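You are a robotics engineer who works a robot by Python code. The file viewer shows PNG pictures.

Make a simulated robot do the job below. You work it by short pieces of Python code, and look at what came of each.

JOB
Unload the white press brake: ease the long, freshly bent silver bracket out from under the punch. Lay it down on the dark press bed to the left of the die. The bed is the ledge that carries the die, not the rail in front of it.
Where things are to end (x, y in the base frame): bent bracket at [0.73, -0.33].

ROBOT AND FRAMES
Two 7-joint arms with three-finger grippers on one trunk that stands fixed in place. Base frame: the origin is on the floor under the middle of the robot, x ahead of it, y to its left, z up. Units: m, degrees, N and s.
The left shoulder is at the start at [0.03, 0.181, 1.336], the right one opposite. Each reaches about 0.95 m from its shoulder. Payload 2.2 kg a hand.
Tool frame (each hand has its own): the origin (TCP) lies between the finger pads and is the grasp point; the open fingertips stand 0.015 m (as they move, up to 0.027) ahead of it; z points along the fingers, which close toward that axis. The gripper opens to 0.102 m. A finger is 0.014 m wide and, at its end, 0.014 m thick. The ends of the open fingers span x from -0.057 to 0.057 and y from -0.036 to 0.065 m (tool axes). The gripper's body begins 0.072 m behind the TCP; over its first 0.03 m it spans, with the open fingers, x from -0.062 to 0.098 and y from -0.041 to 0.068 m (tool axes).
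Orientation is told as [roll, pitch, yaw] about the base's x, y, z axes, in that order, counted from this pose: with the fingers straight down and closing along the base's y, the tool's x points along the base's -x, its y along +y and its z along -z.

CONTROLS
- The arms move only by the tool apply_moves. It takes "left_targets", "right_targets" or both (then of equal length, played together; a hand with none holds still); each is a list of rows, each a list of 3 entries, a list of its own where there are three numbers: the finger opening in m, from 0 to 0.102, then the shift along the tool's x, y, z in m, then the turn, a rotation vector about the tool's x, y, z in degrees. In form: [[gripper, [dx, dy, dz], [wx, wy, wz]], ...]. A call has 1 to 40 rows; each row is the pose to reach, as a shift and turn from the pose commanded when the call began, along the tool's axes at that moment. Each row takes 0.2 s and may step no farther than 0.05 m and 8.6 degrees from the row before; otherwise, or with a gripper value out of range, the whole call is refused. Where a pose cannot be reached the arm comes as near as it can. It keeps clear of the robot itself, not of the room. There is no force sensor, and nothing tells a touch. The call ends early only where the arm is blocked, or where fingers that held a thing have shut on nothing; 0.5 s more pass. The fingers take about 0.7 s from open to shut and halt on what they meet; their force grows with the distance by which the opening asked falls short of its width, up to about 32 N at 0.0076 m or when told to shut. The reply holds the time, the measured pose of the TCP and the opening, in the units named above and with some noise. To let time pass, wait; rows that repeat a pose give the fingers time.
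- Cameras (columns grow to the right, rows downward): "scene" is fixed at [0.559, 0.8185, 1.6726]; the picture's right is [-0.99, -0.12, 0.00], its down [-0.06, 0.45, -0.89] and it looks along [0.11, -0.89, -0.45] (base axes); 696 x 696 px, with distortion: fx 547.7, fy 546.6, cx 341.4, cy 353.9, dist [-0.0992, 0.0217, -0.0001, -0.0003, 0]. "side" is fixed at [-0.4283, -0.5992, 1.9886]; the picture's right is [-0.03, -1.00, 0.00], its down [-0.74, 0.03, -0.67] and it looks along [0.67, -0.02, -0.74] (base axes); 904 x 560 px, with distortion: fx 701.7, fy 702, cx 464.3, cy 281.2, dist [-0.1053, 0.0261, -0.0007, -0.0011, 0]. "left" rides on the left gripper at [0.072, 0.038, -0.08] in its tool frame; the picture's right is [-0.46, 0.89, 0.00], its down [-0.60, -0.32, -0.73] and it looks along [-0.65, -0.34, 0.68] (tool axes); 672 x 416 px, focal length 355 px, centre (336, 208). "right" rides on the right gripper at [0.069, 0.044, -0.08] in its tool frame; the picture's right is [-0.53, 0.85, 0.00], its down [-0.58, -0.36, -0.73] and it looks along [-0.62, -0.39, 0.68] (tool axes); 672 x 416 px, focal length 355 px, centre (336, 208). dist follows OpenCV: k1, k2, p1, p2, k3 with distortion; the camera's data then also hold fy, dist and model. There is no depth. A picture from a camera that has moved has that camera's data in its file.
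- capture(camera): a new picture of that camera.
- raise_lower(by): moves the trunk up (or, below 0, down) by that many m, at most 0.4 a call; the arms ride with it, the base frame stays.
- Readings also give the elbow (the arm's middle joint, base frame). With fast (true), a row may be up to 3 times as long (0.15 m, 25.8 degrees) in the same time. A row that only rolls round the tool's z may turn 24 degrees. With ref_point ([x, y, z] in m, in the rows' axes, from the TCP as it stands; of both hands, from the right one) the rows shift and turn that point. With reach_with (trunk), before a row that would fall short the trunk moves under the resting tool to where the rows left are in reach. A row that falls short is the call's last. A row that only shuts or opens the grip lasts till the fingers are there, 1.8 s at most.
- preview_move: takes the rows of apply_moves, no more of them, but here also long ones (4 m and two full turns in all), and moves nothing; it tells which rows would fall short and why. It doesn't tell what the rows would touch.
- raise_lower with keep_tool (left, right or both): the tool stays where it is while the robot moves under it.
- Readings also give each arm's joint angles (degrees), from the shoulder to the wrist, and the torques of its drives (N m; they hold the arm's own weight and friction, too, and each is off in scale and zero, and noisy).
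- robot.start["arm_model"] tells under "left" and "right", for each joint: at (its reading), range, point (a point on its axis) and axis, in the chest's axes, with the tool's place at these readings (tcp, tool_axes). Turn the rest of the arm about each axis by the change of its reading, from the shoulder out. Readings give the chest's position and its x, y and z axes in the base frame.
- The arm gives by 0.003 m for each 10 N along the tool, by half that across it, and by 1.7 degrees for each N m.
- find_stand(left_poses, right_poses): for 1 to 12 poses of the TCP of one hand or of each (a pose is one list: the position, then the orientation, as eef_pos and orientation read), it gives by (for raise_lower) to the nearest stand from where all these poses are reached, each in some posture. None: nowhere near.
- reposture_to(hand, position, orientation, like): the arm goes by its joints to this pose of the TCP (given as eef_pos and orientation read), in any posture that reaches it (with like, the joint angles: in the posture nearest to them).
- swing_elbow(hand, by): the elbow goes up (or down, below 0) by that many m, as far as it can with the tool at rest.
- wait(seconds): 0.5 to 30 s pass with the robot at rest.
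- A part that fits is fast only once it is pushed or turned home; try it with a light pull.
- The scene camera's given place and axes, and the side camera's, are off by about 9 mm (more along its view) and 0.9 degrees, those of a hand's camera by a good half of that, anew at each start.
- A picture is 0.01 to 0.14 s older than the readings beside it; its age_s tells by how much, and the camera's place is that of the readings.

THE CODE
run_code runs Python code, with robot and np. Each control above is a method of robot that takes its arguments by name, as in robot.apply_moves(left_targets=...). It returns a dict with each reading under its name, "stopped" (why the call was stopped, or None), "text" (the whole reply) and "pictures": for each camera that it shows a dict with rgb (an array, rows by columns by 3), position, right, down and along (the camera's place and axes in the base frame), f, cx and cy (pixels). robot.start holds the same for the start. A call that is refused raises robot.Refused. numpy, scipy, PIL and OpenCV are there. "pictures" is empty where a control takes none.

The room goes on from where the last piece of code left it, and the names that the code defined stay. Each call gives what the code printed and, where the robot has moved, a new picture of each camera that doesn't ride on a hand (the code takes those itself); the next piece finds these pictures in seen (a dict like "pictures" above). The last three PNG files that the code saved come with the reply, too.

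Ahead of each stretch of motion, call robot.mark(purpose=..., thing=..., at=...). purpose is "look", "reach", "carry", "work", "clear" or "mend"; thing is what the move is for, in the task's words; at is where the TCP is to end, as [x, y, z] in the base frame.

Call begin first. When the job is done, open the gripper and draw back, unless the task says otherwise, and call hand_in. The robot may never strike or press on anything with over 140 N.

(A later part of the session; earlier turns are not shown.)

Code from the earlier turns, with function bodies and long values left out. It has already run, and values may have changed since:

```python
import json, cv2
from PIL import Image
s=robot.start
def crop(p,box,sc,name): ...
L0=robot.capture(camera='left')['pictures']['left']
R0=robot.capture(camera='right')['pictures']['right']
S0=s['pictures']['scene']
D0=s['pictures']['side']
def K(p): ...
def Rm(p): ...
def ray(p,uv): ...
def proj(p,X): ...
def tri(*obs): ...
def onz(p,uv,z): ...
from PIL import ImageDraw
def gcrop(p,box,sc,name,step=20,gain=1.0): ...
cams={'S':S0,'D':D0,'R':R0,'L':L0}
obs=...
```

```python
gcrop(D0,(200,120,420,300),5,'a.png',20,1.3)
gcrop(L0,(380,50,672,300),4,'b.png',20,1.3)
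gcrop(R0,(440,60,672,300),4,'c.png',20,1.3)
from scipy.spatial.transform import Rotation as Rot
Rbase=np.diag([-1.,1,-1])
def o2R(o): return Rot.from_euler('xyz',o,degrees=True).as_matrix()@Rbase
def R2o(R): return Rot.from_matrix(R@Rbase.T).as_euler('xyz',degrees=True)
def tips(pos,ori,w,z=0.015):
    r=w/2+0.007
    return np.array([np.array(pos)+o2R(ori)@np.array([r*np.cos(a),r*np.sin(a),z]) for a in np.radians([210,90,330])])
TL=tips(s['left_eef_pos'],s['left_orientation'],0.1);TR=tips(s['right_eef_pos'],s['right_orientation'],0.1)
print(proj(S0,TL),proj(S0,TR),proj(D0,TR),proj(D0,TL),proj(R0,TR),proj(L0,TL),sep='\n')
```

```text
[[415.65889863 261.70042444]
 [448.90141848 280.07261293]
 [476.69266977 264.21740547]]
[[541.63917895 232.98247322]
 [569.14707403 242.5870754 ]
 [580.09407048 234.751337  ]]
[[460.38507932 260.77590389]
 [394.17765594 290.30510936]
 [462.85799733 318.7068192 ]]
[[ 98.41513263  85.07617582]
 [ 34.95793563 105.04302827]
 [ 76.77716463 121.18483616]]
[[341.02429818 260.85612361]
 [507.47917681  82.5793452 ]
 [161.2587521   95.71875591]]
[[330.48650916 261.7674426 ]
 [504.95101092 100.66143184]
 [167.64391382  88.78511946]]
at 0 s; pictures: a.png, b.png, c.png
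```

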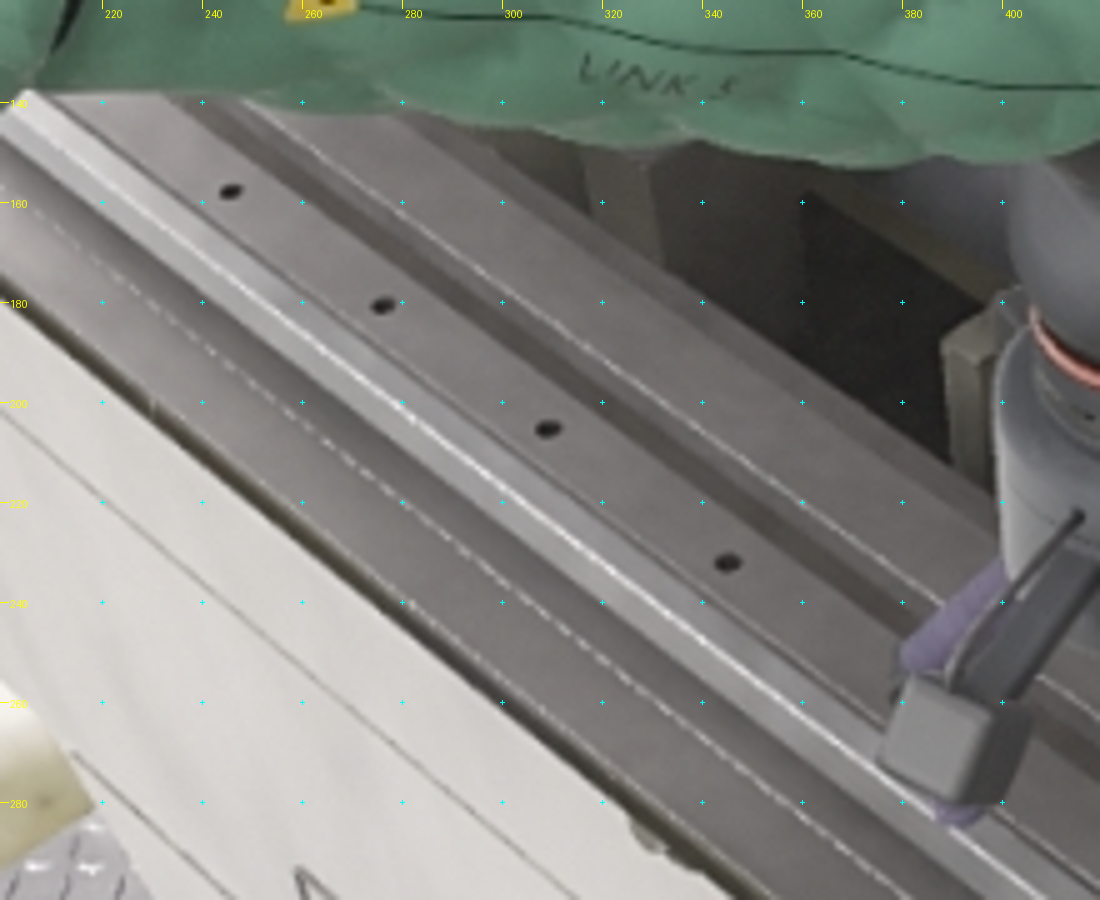

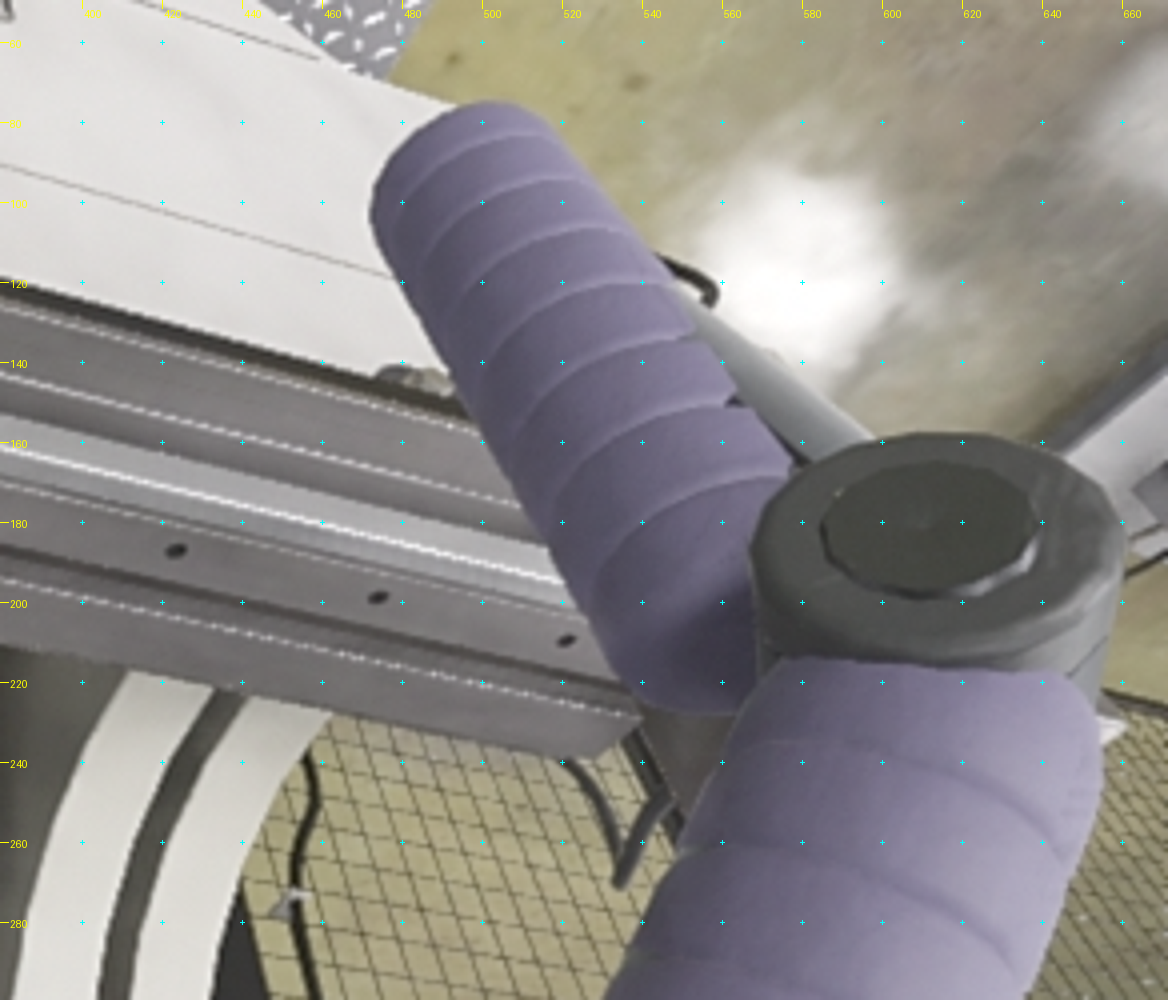

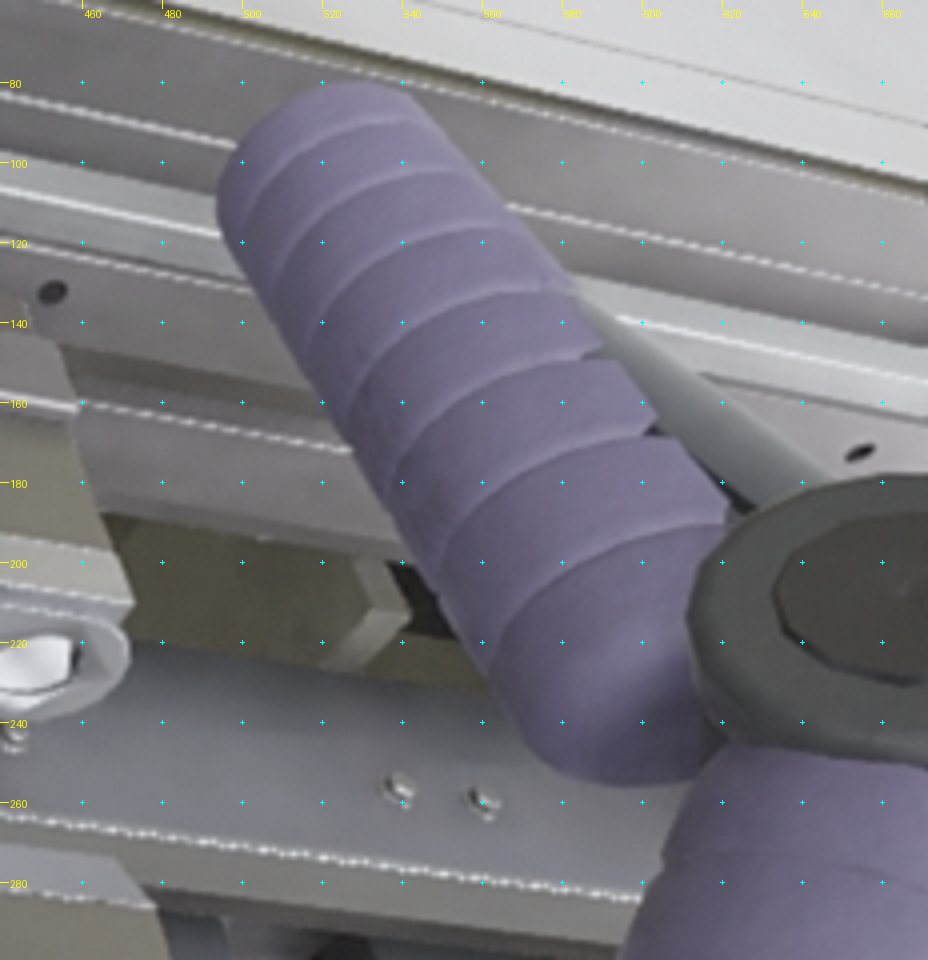

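```python
from scipy.optimize import least_squares
holes={0:obs['hA'],-1:obs['hB'],-2:obs['hC'],-3:obs['hD'],-4:obs['hE'],
1:dict(S=(400.7,365)),2:dict(S=(367,379),L=(178.3,130.8),D=(345.2,232.2)),3:dict(S=(330.5,394.3),L=(247.3,146.7),D=(309.3,205.4),R=(654.5,172.5)),
4:dict(S=(289.8,411),L=(310.7,161.3),D=(276.3,180.6)),5:dict(S=(244.7,429.5),L=(369.3,174.5),D=(245.7,157.8)),
6:dict(S=(195,449.8),L=(423.5,187.2)),7:dict(S=(140,472.3),L=(474,198.7)),8:dict(S=(79.3,497),L=(521,209.5))}
free={k:v for k,v in obs.items() if k[0]!='h'}
free['g1']=dict(S=(313.5,349.3),L=(155.3,214.3),R=(442.7,243.5))
free['g2']=dict(S=(241.7,374.3),L=(259,233),R=(539,257))
free['g3']=dict(S=(223,381),L=(281,236.7),R=(560,260))
free['g4']=dict(S=(162.5,401.8),L=(344,247.5))
known=[('S',TL[0],(406.5,257.5),1),('S',TL[1],(440.3,276),1),('S',TL[2],(467.7,259.5),1),
('S',TR[0],(530.3,228.5),1),('S',TR[1],(558.3,238),1),('S',TR[2],(569.3,230.5),1),
('D',TR[2],(460.5,311),1),('D',TR[1],(391.5,281.5),1.5),
('R',TR[0],(343,279),4),('R',TR[1],(518,101),5),('R',TR[2],(153,116),5),
('L',TL[0],(323.5,261),4),('L',TL[1],(496,96),5),('L',TL[2],(151,86),5)]
def corr(p,c):
    q=dict(p);R=Rm(p);q['position']=np.array(p['position'])+R.T@c[:3]
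    U,_,Vt=np.linalg.svd(R);R=Rot.from_rotvec(c[3:]).as_matrix()@(U@Vt)
    q['right'],q['down'],q['along']=R;return q
def BA(cams,holes,free,known):
    grp=['S','D','R','L'];fk=list(free)
    x0=np.concatenate([np.zeros(24),[0.45,-0.56,0.99,np.radians(45),0.12]]+[tri(*[(cams[c],uv) for c,uv in free[k].items()])[0] for k in fk])
    def un(x):
        C={c:corr(p,x[6*grp.index(c[0]):6*grp.index(c[0])+6]) for c,p in cams.items()}
        return C,x[24:29],{k:x[29+3*i:32+3*i] for i,k in enumerate(fk)}
    def res(x):
        C,h,P=un(x);r=[]
        for i,g in enumerate(grp):
            f=1 if g in 'SD' else .6
            r+=list(x[6*i:6*i+3]/(np.array([.006,.006,.009])*f))+list(x[6*i+3:6*i+6]/np.radians(.6*f))
        u=np.array([np.cos(h[3]),np.sin(h[3]),0]);v=np.array([u[1],-u[0],0])
        for n,o in holes.items():
            for c,uv in o.items(): r+=list((proj(C[c],h[:3]+u*h[4]*n)[0]-uv)/.4)
        for k,o in free.items():
            for c,uv in o.items(): r+=list((proj(C[c],P[k])[0]-uv)/.8)
        for c,X,uv,sg in known: r+=list((proj(C[c],X)[0]-uv)/sg)
        for a,b in [('b1','b6'),('b2','b5'),('dieL','dieR'),('punchLtip','punchRtip'),('g1','g4')]:
            d=P[a]-P[b]; r+=[d[2]/.001,d@v/.001]
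        return np.array(r)
    sol=least_squares(res,x0,loss='soft_l1',x_scale=0.01)
    print('cost',sol.cost,len(sol.fun),np.abs(sol.fun).max())
    cr={g:sol.x[6*i:6*i+6] for i,g in enumerate(grp)}
    for g in grp: print(g,(cr[g][:3]*1000).round(1),np.degrees(cr[g][3:]).round(2))
    cov=np.linalg.inv(sol.jac.T@sol.jac);print('sd',np.sqrt(np.diag(cov))[24:29])
    return (*un(sol.x),cr)
C,h,P,cr=BA(cams,holes,free,known)
print(h,np.degrees(h[3]))
U=np.array([np.cos(h[3]),np.sin(h[3]),0]);V=np.array([U[1],-U[0],0]);Z=np.array([0,0,1.])
def uvz(X): X=np.array(X);return np.array([X@U,X@V,X[2]]).round(4)
def xyz(u,v,z): return u*U+v*V+z*Z
print('h0',uvz(h[:3]),'target',uvz([.73,-.33,1]))
for k in P: print(k,P[k].round(3),uvz(P[k]))
```

```text
cost 19.25816489041788 254 2.0693978720096595
S [-4.5 -1.5 -0.9] [ 0.55 -1.18 -0.21]
D [-1.8 -0.8 -3.6] [ 0.71 -0.34  0.39]
R [-0.3 -6.6  4.6] [ 0.13 -0.12 -0.15]
L [2.4 0.3 0.8] [ 0.15 -0.23 -0.6 ]
sd [0.00135501 0.00139902 0.00168418 0.00233433 0.00029569]
[ 0.44891249 -0.56237755  0.97377884  0.7827885   0.11943024] 44.85047749096848
h0 [-0.0784  0.7153  0.9738] target [0.2848 0.7488 1.    ]
b1 [ 0.409 -0.592  1.027] [-0.1281  0.7081  1.0267]
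b2 [ 0.346 -0.656  1.026] [-0.2174  0.7084  1.0258]
b3 [ 0.282 -0.719  1.027] [-0.3071  0.7084  1.0273]
b4 [ 0.218 -0.782  1.026] [-0.397   0.7085  1.0264]
b5 [ 0.155 -0.845  1.026] [-0.4865  0.7084  1.0259]
b6 [ 0.091 -0.908  1.027] [-0.5757  0.7082  1.0266]
dieL [ 0.446 -0.573  1.127] [-0.088   0.7204  1.1267]
dieR [ 0.072 -0.945  1.127] [-0.6159  0.7206  1.1266]
Lti [ 0.356 -0.667  1.164] [-0.218   0.7245  1.1637]
Lto [ 0.382 -0.643  1.162] [-0.1829  0.7254  1.1621]
Lbi [ 0.341 -0.681  1.144] [-0.2384  0.7233  1.1438]
Lbo [ 0.402 -0.622  1.131] [-0.1537  0.7249  1.1309]
Rbi [ 0.18  -0.843  1.142] [-0.4674  0.7247  1.1415]
Rti [ 0.165 -0.857  1.163] [-0.4877  0.7242  1.1633]
Rto [ 0.142 -0.883  1.162] [-0.5219  0.7266  1.1615]
Rbo [ 0.121 -0.903  1.128] [-0.5513  0.7252  1.1285]
seam1 [ 0.305 -0.713  1.106] [-0.287   0.7206  1.1061]
seam3 [ 0.106 -0.91   1.107] [-0.5662  0.7201  1.1066]
pseam [ 0.311 -0.735  1.218] [-0.2976  0.7405  1.2182]
punchLtip [ 0.458 -0.601  1.198] [-0.099   0.7493  1.1978]
punchRtip [ 0.098 -0.959  1.198] [-0.6066  0.7494  1.1976]
g1 [ 0.801 -0.69   0.9  ] [0.0814 1.054  0.8995]
g2 [ 0.984 -0.507  0.9  ] [0.3396 1.0532 0.9004]
g3 [ 1.026 -0.465  0.9  ] [0.3995 1.0532 0.9   ]
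g4 [ 1.154 -0.339  0.899] [0.579  1.0539 0.8994]
at 0 s; pictures: none, as the robot has not moved
```

```python
def avgcap(cam,n=6):
    ps=[robot.capture(camera=cam)['pictures'][cam] for _ in range(n)]
    q=dict(ps[0]);q['rgb']=np.mean([p['rgb'].astype(float) for p in ps],0).round().astype(np.uint8)
    for k in('position','right','down','along'): q[k]=np.mean([p[k] for p in ps],0)
    return q
for c,nm in dict(S='scene',D='side',R='right',L='left').items(): C[c]['rgb']=avgcap(nm)['rgb']
def ortho(p,u0,u1,v0,v1,z,res=0.0004):
    us=np.arange(u0,u1,res);vs=np.arange(v1,v0,-res)
    uu,vv=np.meshgrid(us,vs);X=uu[...,None]*U+vv[...,None]*V+z*Z
    m=proj(p,X.reshape(-1,3)).reshape(len(vs),len(us),2).astype(np.float32)
    return cv2.remap(p['rgb'],m[...,0],m[...,1],cv2.INTER_CUBIC)
ims=[ortho(C['S'],0.55,0.67,0.52,0.92,h[2]),ortho(C['L'],0.22,0.34,0.52,0.92,h[2]),ortho(C['D'],0.22,0.34,0.52,0.92,h[2]),ortho(C['R'],-0.12,0.0,0.52,0.92,h[2])]
a=np.hstack(ims);a=(255*(a/255.)**(1/1.4)).astype(np.uint8);im=Image.fromarray(a);d=ImageDraw.Draw(im)
for v in np.arange(0.53,0.92,0.01):
    y=(0.92-v)/0.0004
    for x in (0,300,600,900): d.line([(x,y),(x+8,y)],fill='yellow');d.text((x+10,y-5),'%.2f'%v,fill='yellow')
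im.save('a.png')
for c in C: print(c,uvz(C[c]['position']))
gcrop(C['S'],(0,460,160,620),7,'b.png',20,1.6)
gcrop(C['S'],(385,130,535,290),7,'c.png',20,1.4)
```

```text
S [ 0.9772 -0.1834  1.6743]
D [-0.7262  0.1202  1.9918]
R [-0.3152  0.455   1.4101]
L [0.3121 0.2887 1.4996]
at 0 s; pictures: a.png, b.png, c.png
```

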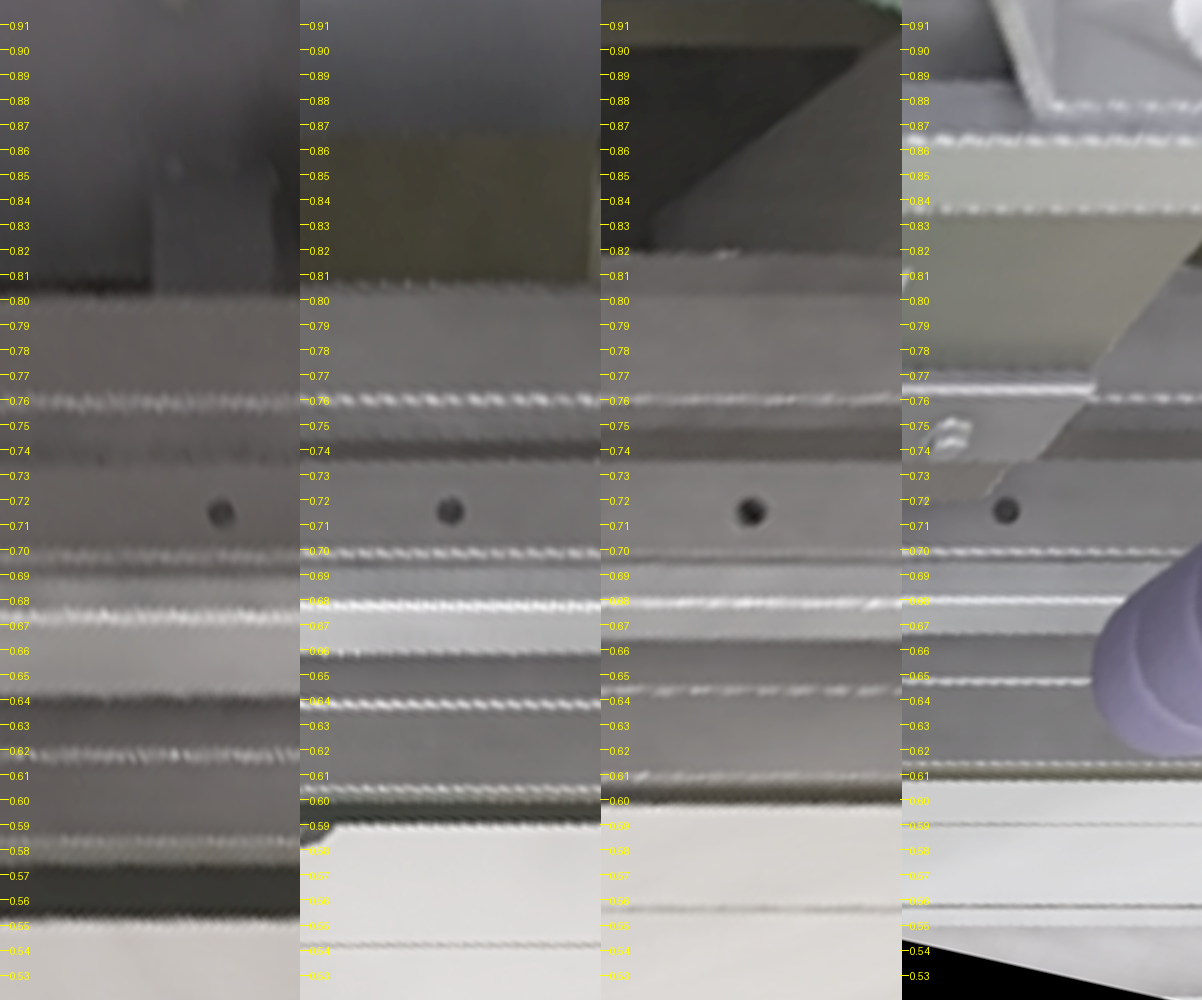

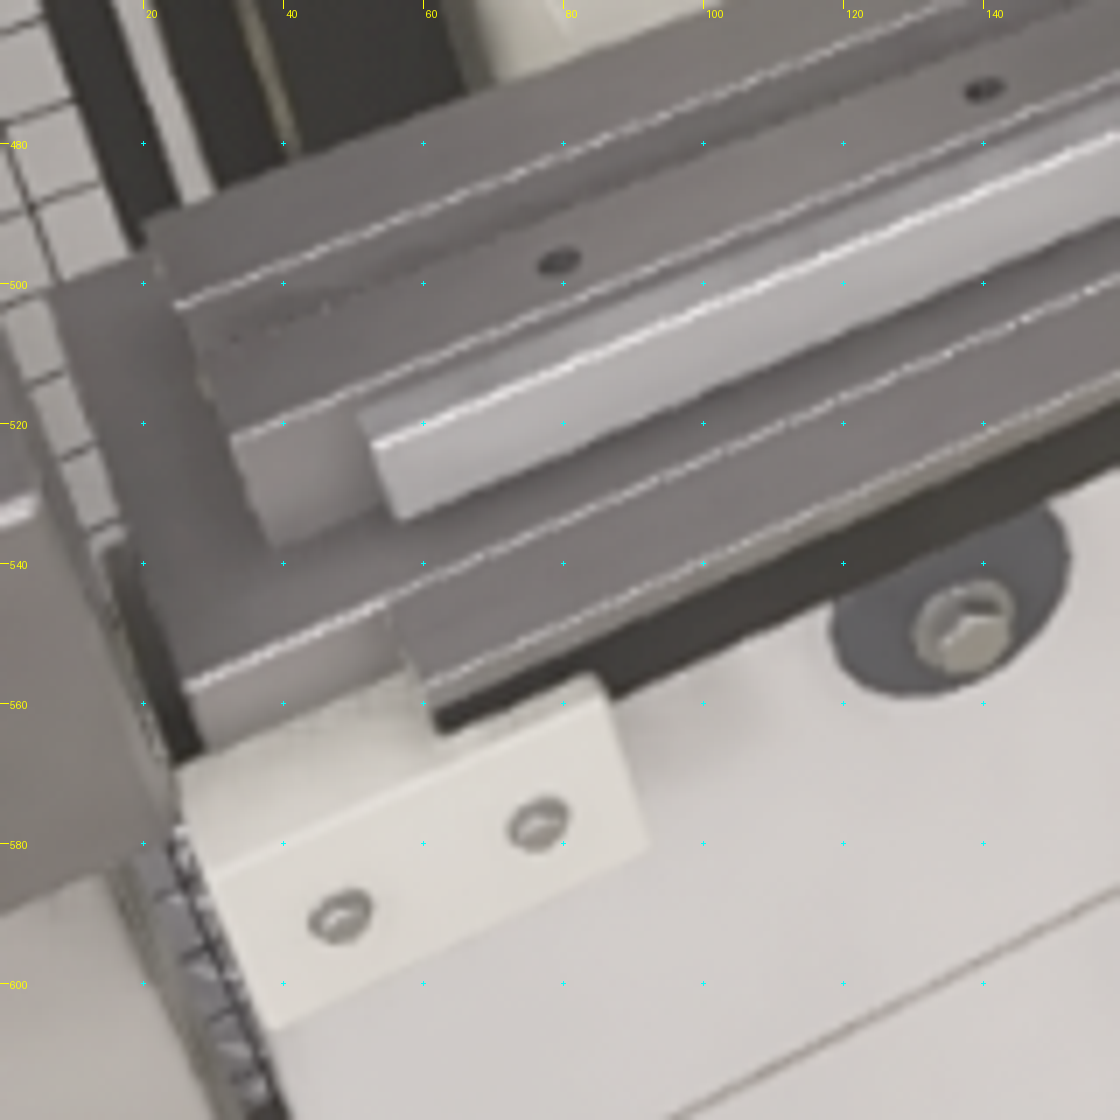

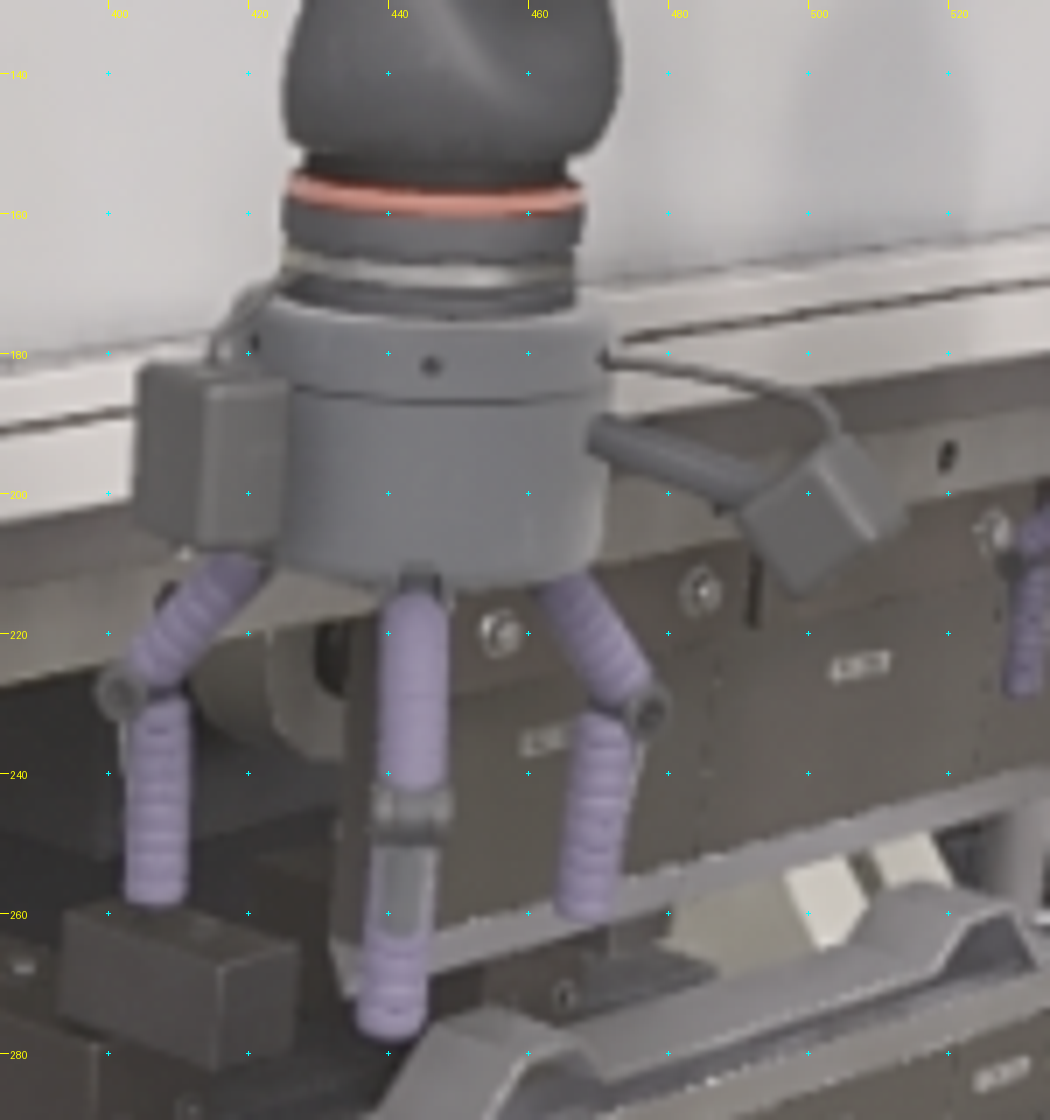

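```python
def orthov(p,u0,u1,z0,z1,v,res=0.0004):
    us=np.arange(u1,u0,-res);zs=np.arange(z1,z0,-res)
    uu,zz=np.meshgrid(us,zs);X=uu[...,None]*U+zz[...,None]*Z+v*V
    m=proj(p,X.reshape(-1,3)).reshape(len(zs),len(us),2).astype(np.float32)
    return cv2.remap(p['rgb'],m[...,0],m[...,1],cv2.INTER_CUBIC)
def showv(ps,u0,u1,z0,z1,v,name,res=0.0004,gam=1.3):
    out=[]
    for p in ps:
        a=orthov(p,u0,u1,z0,z1,v,res);a=(255*(a/255.)**(1/gam)).astype(np.uint8);im=Image.fromarray(a);d=ImageDraw.Draw(im)
        for z in np.arange(np.ceil(z0*100)/100,z1,0.01):
            y=(z1-z)/res;d.text((10,y-5),'%.2f'%z,fill='yellow')
            for x in range(0,im.width,150): d.line([(x,y),(x+4,y)],fill='yellow')
        for u in np.arange(np.ceil(u0*50)/50,u1,0.02):
            x=(u1-u)/res;d.line([(x,0),(x,6)],fill='yellow');d.text((x-12,6),'%.2f'%u,fill='yellow')
        out.append(np.array(im))
    Image.fromarray(np.vstack(out)).save(name)
showv([C['S'],C['D'],C['R']],-0.64,-0.06,1.10,1.23,0.7245,'a.png')
import matplotlib; matplotlib.use('Agg')
```

```text
Traceback (most recent call last):
  File "code9", line 19, in <module>
    import matplotlib; matplotlib.use('Agg')
    ^^^^^^^^^^^^^^^^^
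ModuleNotFoundError: No module named 'matplotlib'
at 0 s; pictures: a.png
```

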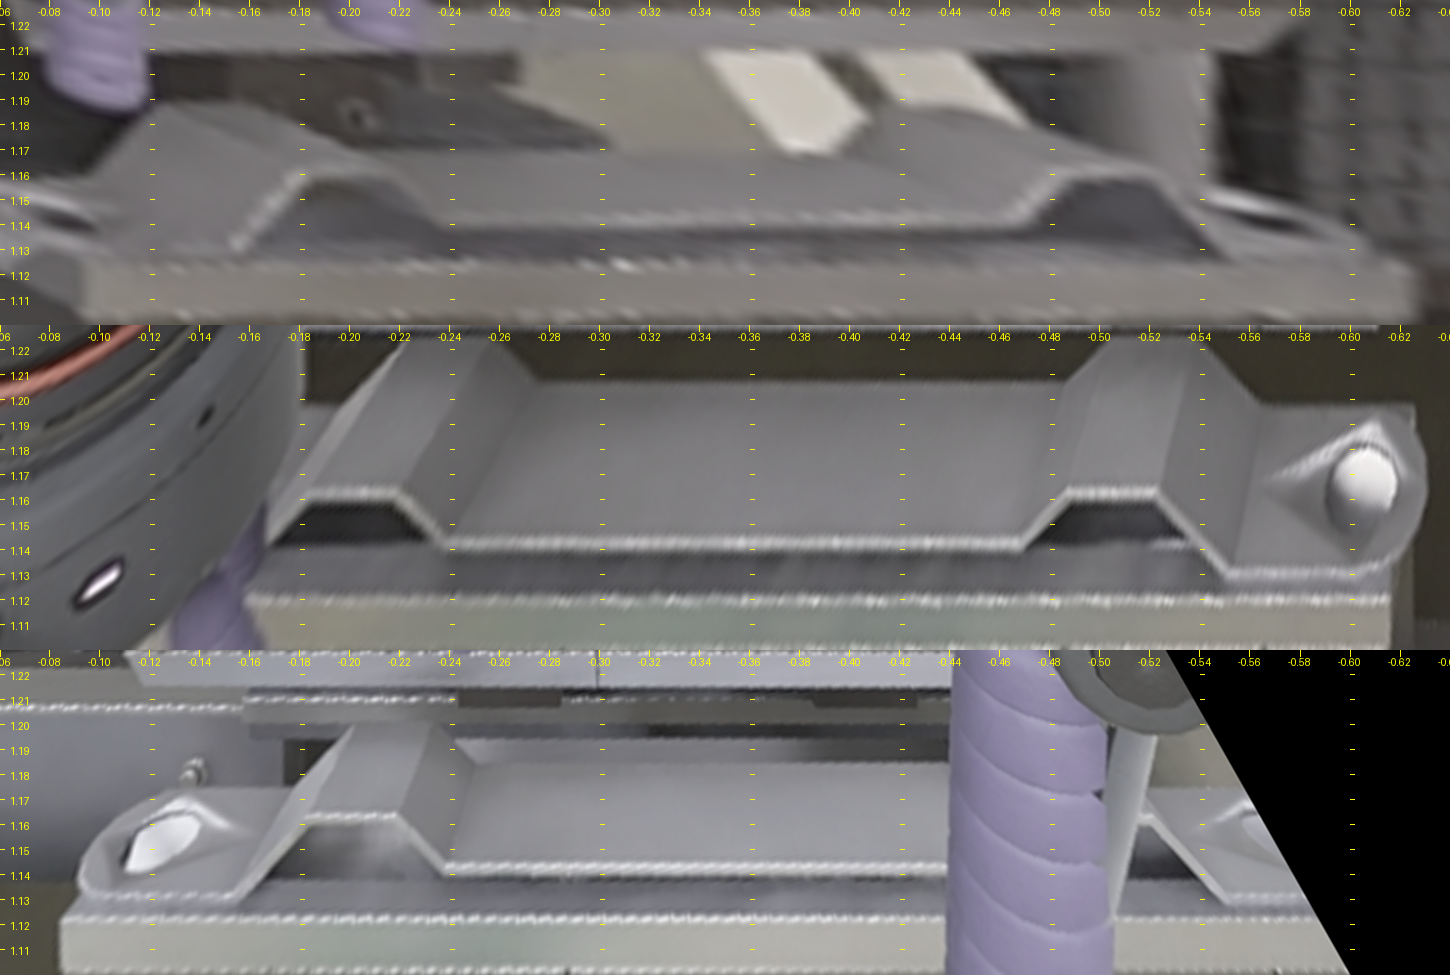

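```python
def toolR(yaw,pitch=0,roll=0):
    # yaw>0: fingers turned from V toward +U ; camera side up, single finger below
    a=np.radians(yaw);p=np.radians(pitch)
    f=np.cos(a)*V+np.sin(a)*U; z=np.cos(p)*f-np.sin(p)*Z; up=np.sin(p)*f+np.cos(p)*Z
    sd=np.cross(z,up);t=np.radians(30+roll)
    x=np.cos(t)*up-np.sin(t)*sd;y=np.cross(z,x)
    return np.array([x,y,z]).T
def pose(p,R): return [float(a) for a in list(p)+list(R2o(R))]
uL,uR=-0.2005,-0.505; dU=0.2848-(uL+uR)/2
print('dU',dU)
for yl in (0,-10,-15,-20,-25):
    Lp=[pose(xyz(uL,0.73,1.165),toolR(yl)),pose(xyz(uL,0.655,1.175),toolR(yl)),pose(xyz(uL+dU,0.73,1.011),toolR(yl))]
    Rp=[pose(xyz(uR,0.73,1.165),toolR(0)),pose(xyz(uR,0.655,1.175),toolR(0)),pose(xyz(uR+dU,0.73,1.011),toolR(0))]
    for nm,a,b in (('all',Lp,Rp),('pick',Lp[:2],Rp[:2]),('place',Lp[2:],Rp[2:])):
        try: print(yl,nm,robot.find_stand(left_poses=a,right_poses=b)['text'])
        except Exception as e: print(yl,nm,e)
showv([C['S'],C['D']],-0.62,-0.2,1.18,1.50,0.70,'a.png',res=0.0006)
```

```text
dU 0.6375500000000001
0 all by: None
0 pick by: None
0 place by: -0.3
-10 all by: None
-10 pick by: -0.2
-10 place by: None
-15 all by: None
-15 pick by: -0.1
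-15 place by: None
-20 all by: None
-20 pick by: -0.1
-20 place by: None
-25 all by: None
-25 pick by: -0.1
-25 place by: None
at 0 s; pictures: scene, side, a.png
```

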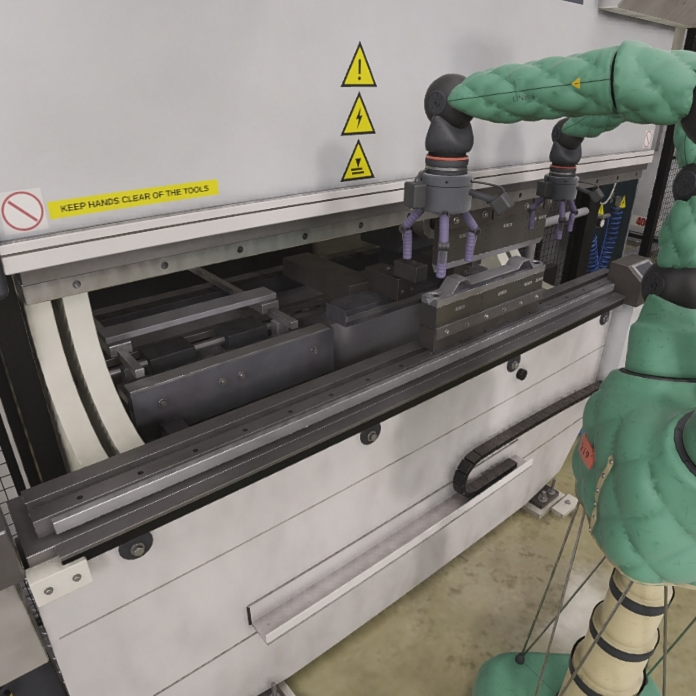

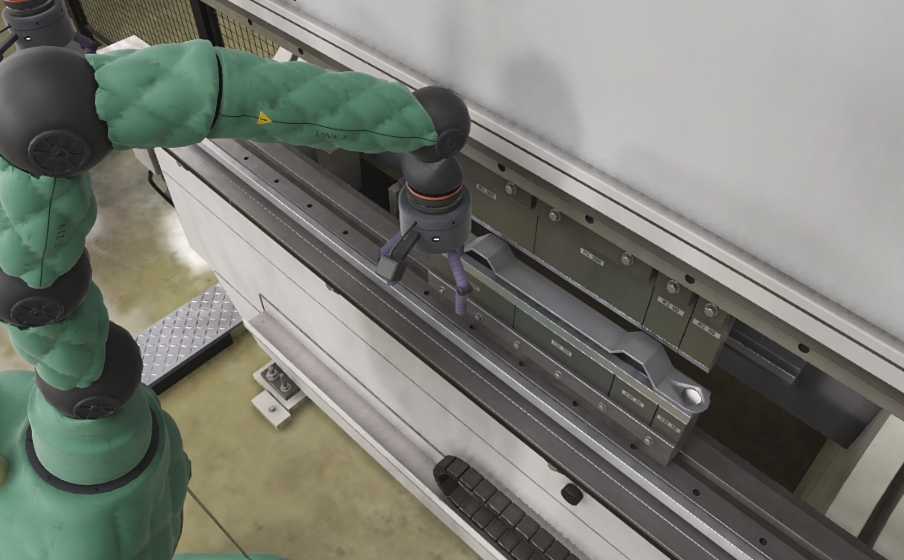

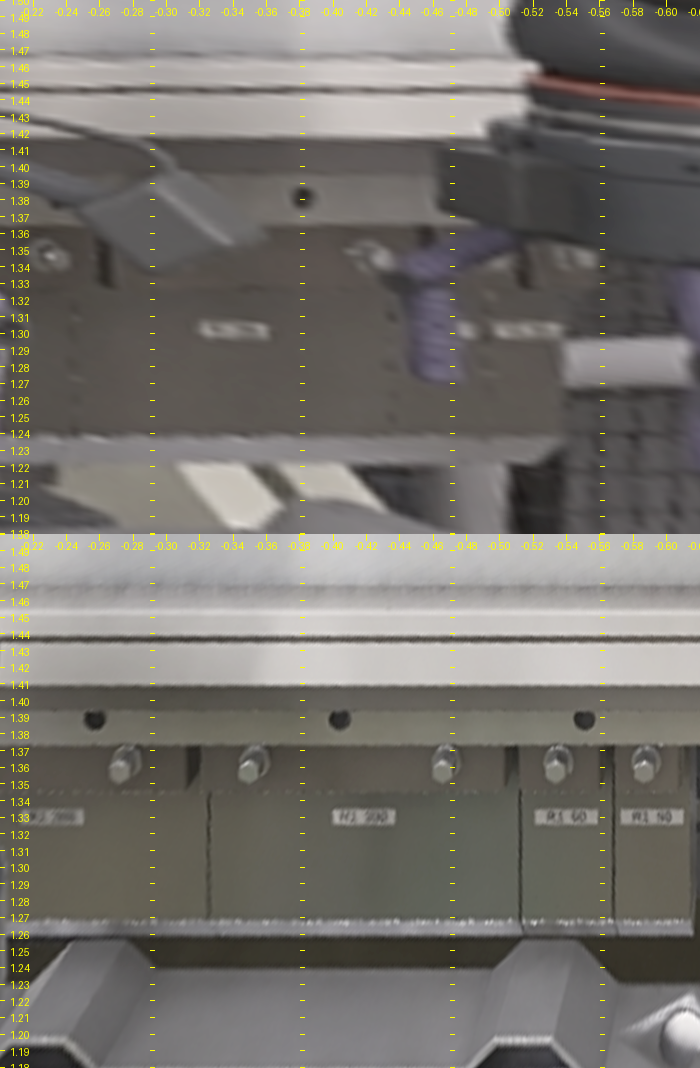

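```python
AM=s['arm_model'];CH=np.array(s['chest position']);CA=np.array(s['chest axes']).T
def fk(hand,q,dz=0):
    m=AM[hand];R=np.eye(3);t=np.zeros(3);pts=[]
    for i in range(7):
        p=np.array(m['point'][i]);a=np.array(m['axis'][i]);a=a/np.linalg.norm(a)
        pts.append(R@p+t)
        Ri=Rot.from_rotvec(a*np.radians(q[i]-m['at'][i])).as_matrix()
        t=t+R@(p-Ri@p);R=R@Ri
    W=lambda x:CA@x+CH+dz*Z
    return W(R@np.array(m['tcp'])+t),CA@R@np.array(m['tool_axes']).T,np.array([W(p) for p in pts])
def ik(hand,p,R,q0,dz=0,w=1e-5):
    rg=np.array(AM[hand]['range']);q0=np.clip(q0,rg[:,0]+.01,rg[:,1]-.01)
    def f(q):
        P_,R_,_=fk(hand,q,dz);return np.r_[P_-p,0.2*Rot.from_matrix(R_@R.T).as_rotvec(),w*(q-q0)]
    r=least_squares(f,q0,bounds=(rg[:,0],rg[:,1]),x_scale=30);return r.x,np.linalg.norm(r.fun[:6])
for hd in('left','right'):
    p,R,pts=fk(hd,s[hd+'_joint angles']);print(p,R2o(R),np.linalg.norm(np.diff(pts,axis=0),axis=1),uvz(pts[1]))
def fs(**k):
    return robot.find_stand(**k)['by']
for yl in (0,-3,-5,-7,-9,-12):
  for v in (0.73,0.72):
    a=fs(left_poses=[pose(xyz(uL,v,1.165),toolR(yl))]);b=fs(left_poses=[pose(xyz(uL,0.655,1.175),toolR(yl))])
    c=[fs(left_poses=[pose(xyz(uL+dU+du,v,1.011),toolR(yl))]) for du in(0,-0.02)]
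    sh=fk('left',s['left_joint angles'])[2][1]
    dd=[np.linalg.norm((xyz(u,v,1)-0.2285*toolR(yl)[:,2]-sh)[:2]).round(3) for u in(uL,uL+dU)]
    print(yl,v,'pick',a,'out',b,'place',c,dd)
```

```text
[ 0.49214728 -0.02185884  1.42166755] [-0.15345842 -0.10869837  0.12701904] [0.16745562 0.18722567 0.19104374 0.11689302 0.23506947 0.07000059] [ 0.1485 -0.1072  1.3353]
[ 0.16349127 -0.58672957  1.34160826] [-0.01758258 -0.05612563  0.06910468] [0.16753187 0.18719065 0.19100763 0.11696756 0.23504715 0.07000059] [-0.1071  0.1499  1.3354]
0 0.73 pick None out None place [-0.3, -0.3] [np.float64(0.702), np.float64(0.674)]
0 0.72 pick None out None place [-0.3, -0.3] [np.float64(0.693), np.float64(0.665)]
-3 0.73 pick None out -0.2 place [-0.3, -0.3] [np.float64(0.696), np.float64(0.679)]
-3 0.72 pick None out -0.2 place [-0.3, -0.3] [np.float64(0.687), np.float64(0.67)]
-5 0.73 pick None out -0.2 place [-0.3, -0.3] [np.float64(0.693), np.float64(0.683)]
-5 0.72 pick -0.2 out -0.2 place [-0.3, -0.3] [np.float64(0.684), np.float64(0.674)]
-7 0.73 pick None out -0.1 place [-0.3, -0.3] [np.float64(0.69), np.float64(0.688)]
-7 0.72 pick -0.2 out -0.1 place [-0.3, -0.3] [np.float64(0.681), np.float64(0.679)]
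-9 0.73 pick -0.2 out -0.1 place [None, -0.3] [np.float64(0.687), np.float64(0.692)]
-9 0.72 pick -0.1 out -0.1 place [-0.3, -0.3] [np.float64(0.678), np.float64(0.683)]
-12 0.73 pick -0.1 out -0.1 place [None, None] [np.float64(0.684), np.float64(0.7)]
-12 0.72 pick -0.1 out -0.1 place [None, -0.3] [np.float64(0.675), np.float64(0.691)]
at 0 s; pictures: scene, side
```

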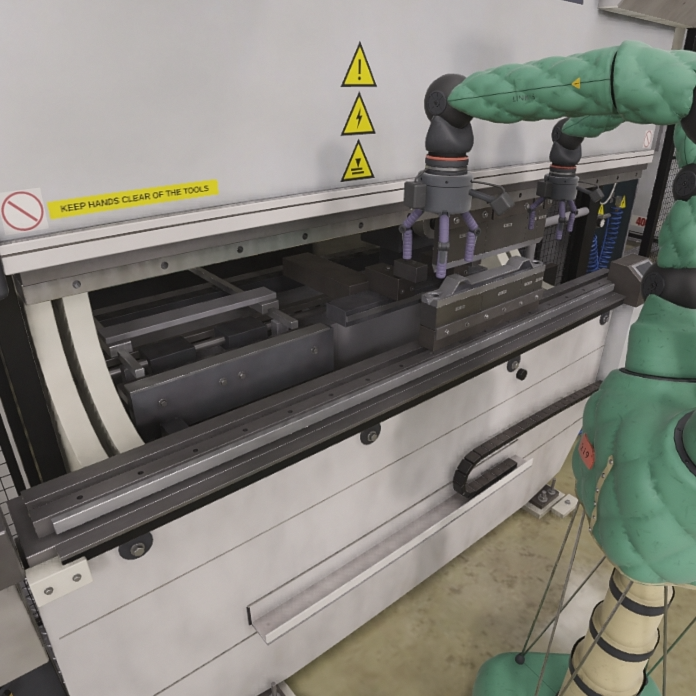

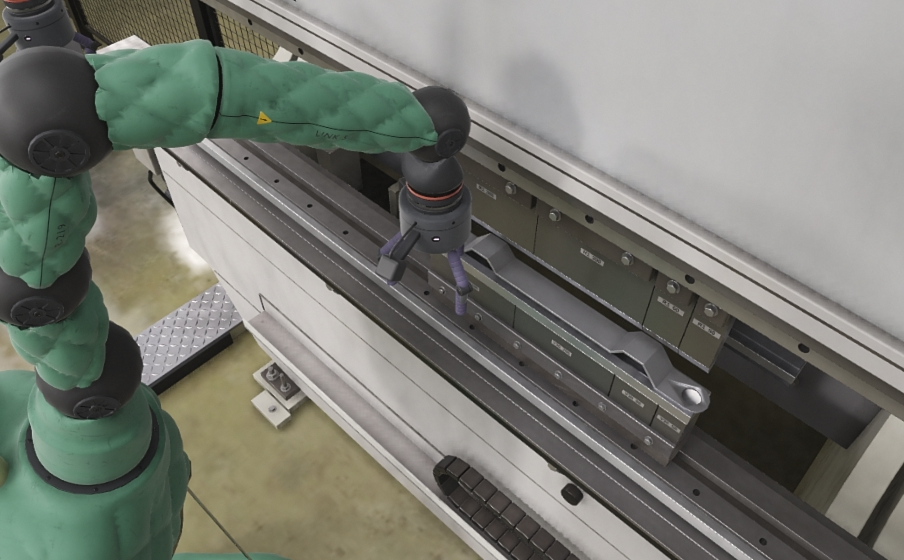

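```python
DZ=-0.245
np.set_printoptions(suppress=True,linewidth=170)
print(toolR(0,0,-120).round(2))
for roll in (0,-120):
  for hd,u0,yw in (('left',uL,-8),('right',uR,0)):
    q=np.array(s[hd+'_joint angles']);q[4]=0;q[5]=-30
    if hd=='left': q[:4]=[-60,70,10,30]
    print(hd,roll)
    for du,v,z in[(0,.655,1.166),(0,.727,1.166),(0,.655,1.176),(.2,.655,1.17),(.4,.655,1.15),(.6,.69,1.08),(dU,.727,1.011),(dU,.65,1.011)]:
        q,e=ik(hd,xyz(u0+du,v,z),toolR(yw,0,roll),q,DZ);print('  ',q.round(0),round(e,4),uvz(fk(hd,q,DZ)[2][3]))
```

```text
[[-0.71 -0.    0.71]
 [-0.71 -0.   -0.71]
 [ 0.   -1.    0.  ]]
left 0
   [-76.  49.  55.  23.  52. -30. 157.] 0.0 [0.0129 0.14   1.2332]
   [-72.  72.  30.  19.  59. -24. 147.] 0.0 [-0.0024  0.1965  1.1924]
   [-76.  49.  51.  28.  51. -30. 158.] 0.0 [0.0132 0.1411 1.2472]
   [-58.  25.  92.   2.  28. -14. 172.] 0.0023 [0.1195 0.0943 1.2047]
   [-42.  17.  95.   2.  22.  -4. 172.] 0.0414 [0.1847 0.0825 1.2085]
   [-17.  48.  63.   2.  97.  33.  89.] 0.0 [0.2969 0.149  1.1416]
   [-14.  74.  36.   3.  94.  36.  91.] 0.0 [0.3176 0.1945 1.076 ]
   [-11.  48.  67.   4. 101.  40.  80.] 0.0 [0.3188 0.1294 1.1193]
right 0
   [ 102.   -3.   27.   91.  -62.  -69. -168.] 0.0 [-0.2695  0.2844  1.3787]
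   [  94.    4.   24.   82.  -60.  -61. -167.] 0.0 [-0.2835  0.3126  1.3591]
   [ 102.   -4.   26.   91.  -63.  -68. -167.] 0.0 [-0.2656  0.2819  1.3826]
   [  79.  -62.   87.   79.  -53.  -46. -172.] 0.0 [-0.139   0.1684  1.3336]
   [  51.  -81.   95.   86.  -52.  -21. -172.] 0.054 [-0.1492  0.0996  1.307 ]
   [  28.  -52.   95.   64.  -51.   -7. -172.] 0.1263 [-0.1591  0.2136  1.3013]
   [  28.  -30.   95.   48.  -50.   -9. -172.] 0.1402 [-0.1285  0.287   1.2691]
   [  28.  -49.   95.   71.  -49.  -13. -172.] 0.1533 [-0.155   0.2246  1.2986]
left -120
   [-76.  58.  23.  56.  41. -37.  50.] 0.0 [0.0084 0.1575 1.2925]
   [-72.  76.  10.  40.  48. -28.  39.] 0.0 [-0.0013  0.2028  1.2305]
   [-76.  58.  20.  58.  41. -37.  49.] 0.0 [0.0091 0.1563 1.2989]
   [-57.  41.  27.  75.   9. -38.  72.] 0.0 [0.1348 0.1449 1.3422]
   [-36.  39.  24.  79. -24. -38.  92.] 0.0 [0.2492 0.1357 1.3363]
   [-17.  59.  11.  62. -59. -39. 119.] 0.0 [0.3454 0.1682 1.2417]
   [-14.  78.   3.  44. -69. -39. 129.] 0.0 [0.3515 0.2031 1.1471]
   [-11.  61.  13.  64. -60. -46. 115.] 0.0 [0.3768 0.156  1.2129]
right -120
   [102.   3.  16.  98. -62. -69. -50.] 0.0 [-0.2744  0.2884  1.3867]
   [ 94.   9.  13.  89. -59. -61. -49.] 0.0 [-0.2872  0.3161  1.3667]
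   [102.   2.  16.  98. -62. -69. -49.] 0.0 [-0.2703  0.2857  1.3906]
   [ 79. -18.  22. 122. -41. -60. -71.] 0.0 [-0.1902  0.231   1.4337]
   [  40.  -19.   26.  132.    4.  -63. -107.] 0.0 [-0.1939  0.2359  1.4269]
   [  12.    8.   32.  112.   31.  -80. -119.] 0.0 [-0.0833  0.3694  1.364 ]
   [  14.   23.   32.  100.   29.  -82. -117.] 0.0 [-0.0356  0.4188  1.3047]
   [   8.   18.   37.  109.   34.  -91. -114.] 0.0 [-0.0264  0.3952  1.3191]
at 0 s; pictures: none, as the robot has not moved
```

```python
cmd={hd:(np.array(s[hd+'_eef_pos']),o2R([0,0,0])) for hd in('left','right')}
def rows(hd,path,base=None):
    p0,R0_=base or cmd[hd]
    return [[float(g),[float(a) for a in R0_.T@(p-p0)],[float(a) for a in Rot.from_matrix(R0_.T@R).as_rotvec(degrees=True)]] for g,p,R in path]
def steps(hd,path,base=None):
    ps=[base or cmd[hd]]+[(p,R) for g,p,R in path]
    return max(np.linalg.norm(b[0]-a[0]) for a,b in zip(ps,ps[1:])),max(np.degrees(Rot.from_matrix(a[1].T@b[1]).magnitude()) for a,b in zip(ps,ps[1:]))
YL=-8
RL=toolR(YL,0,-120);RR=toolR(0,0,-120)
gL=xyz(uL+0.002,.727,1.166);gR=xyz(uR,.727,1.166)
preL=gL-0.07*RL[:,2];preR=gR-0.07*RR[:,2]
def ease(n,a=0.25):
    t=np.linspace(0,1,2001);vv=np.minimum(1,np.minimum(t,1-t)/a);c=np.cumsum(vv);c=(c-c[0])/(c[-1]-c[0])
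    return np.interp(np.arange(1,n+1)/n,t,c)
def jpath(hd,q0,q1,pA,RA,pB,RB,n,dz,g0,g1):
    a=fk(hd,q0,dz);b=fk(hd,q1,dz);out=[]
    eA=Rot.from_matrix(RA@a[1].T).as_rotvec();eB=Rot.from_matrix(RB@b[1].T).as_rotvec()
    for t in ease(n):
        p,R,pts=fk(hd,q0+(q1-q0)*t,dz)
        R=Rot.from_matrix(Rot.from_rotvec(eA*(1-t)+eB*t).as_matrix()@R).as_matrix()
        out.append((g0+(g1-g0)*min(1,t*1.15),p+(pA-a[0])*(1-t)+(pB-b[0])*t,R))
    return out
qL1,e1=ik('left',preL,RL,np.array([-76,62,10,65,41,-37,50.]),DZ);qR1,e2=ik('right',preR,RR,np.array([102,3,16,98,-62,-69,-50.]),DZ)
print(qL1.round(),e1,qR1.round(),e2)
base={hd:(cmd[hd][0]+DZ*Z,cmd[hd][1]) for hd in cmd}
AL=jpath('left',np.array(s['left_joint angles']),qL1,*base['left'],preL,RL,22,DZ,.1,.03)
AR=jpath('right',np.array(s['right_joint angles']),qR1,*base['right'],preR,RR,22,DZ,.1,.03)
for a,b in zip(AL,AR): print(uvz(a[1]),uvz(b[1]))
print(steps('left',AL,base['left']),steps('right',AR,base['right']))
offs=[(0,0,0),(0,0,.01),(0,-.07,.01),(.1,-.075,.01),(.2,-.075,.01),(.3,-.075,.01),(.4,-.075,0),(.5,-.075,-.02),(.6,-.06,-.06),(dU,0,-.12),(dU,0,-.155),(dU,-.07,-.155),(dU,-.15,-.1)]
FL=AL+[(.03,gL+xyz(*o),RL) for o in offs];FR=AR+[(.03,gR+xyz(*o),RR) for o in offs]
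r=robot.preview_move(left_targets=rows('left',FL,base['left']),right_targets=rows('right',FR,base['right']))
print(r['text']);print({k:v for k,v in r.items() if k not in('text','pictures')})
```

```text
[-74.  62.  11.  66.  37. -38.  54.] 5.305038712099386e-07 [101.   3.  16.  98. -62. -69. -50.] 1.4405385879563351e-08
[0.3307 0.3706 1.1741] [-0.3003  0.5353  1.0933]
[0.3216 0.3827 1.1717] [-0.3095  0.541   1.0908]
[0.3058 0.4024 1.1683] [-0.3247  0.5504  1.0874]
[0.2828 0.4291 1.1643] [-0.3459  0.563   1.0838]
[0.252  0.4615 1.1608] [-0.3725  0.5783  1.0813]
[0.2137 0.4973 1.1585] [-0.4027  0.5955  1.0812]
[0.1737 0.5306 1.1581] [-0.4313  0.6117  1.0838]
[0.1336 0.5602 1.1592] [-0.457   0.6265  1.0886]
[0.0939 0.5862 1.1616] [-0.4793  0.6399  1.0953]
[0.0554 0.6085 1.1647] [-0.498   0.6518  1.1031]
[0.0184 0.6274 1.1681] [-0.5127  0.662   1.1116]
[-0.0164  0.6427  1.1715] [-0.5236  0.6704  1.1203]
[-0.0489  0.6546  1.1744] [-0.5306  0.6768  1.1288]
[-0.0788  0.6633  1.1765] [-0.5339  0.681   1.1368]
[-0.1059  0.6688  1.1775] [-0.5339  0.6827  1.144 ]
[-0.1301  0.6712  1.1772] [-0.5308  0.6816  1.1505]
[-0.1509  0.6705  1.1756] [-0.5252  0.6778  1.1559]
[-0.1662  0.6677  1.173 ] [-0.5189  0.6723  1.1599]
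[-0.1768  0.6641  1.1704] [-0.5132  0.6664  1.1627]
[-0.1837  0.6608  1.1681] [-0.5087  0.6615  1.1646]
[-0.1875  0.6585  1.1665] [-0.5059  0.6582  1.1657]
[-0.1888  0.6577  1.166 ] [-0.505  0.657  1.166]
(np.float64(0.05247072206153202), np.float64(6.48540295993264)) (np.float64(0.034766170448157496), np.float64(6.93754954613965))
every row is in reach
{'stopped': None, 'every row is in reach': ''}
at 0 s; pictures: scene, side
```

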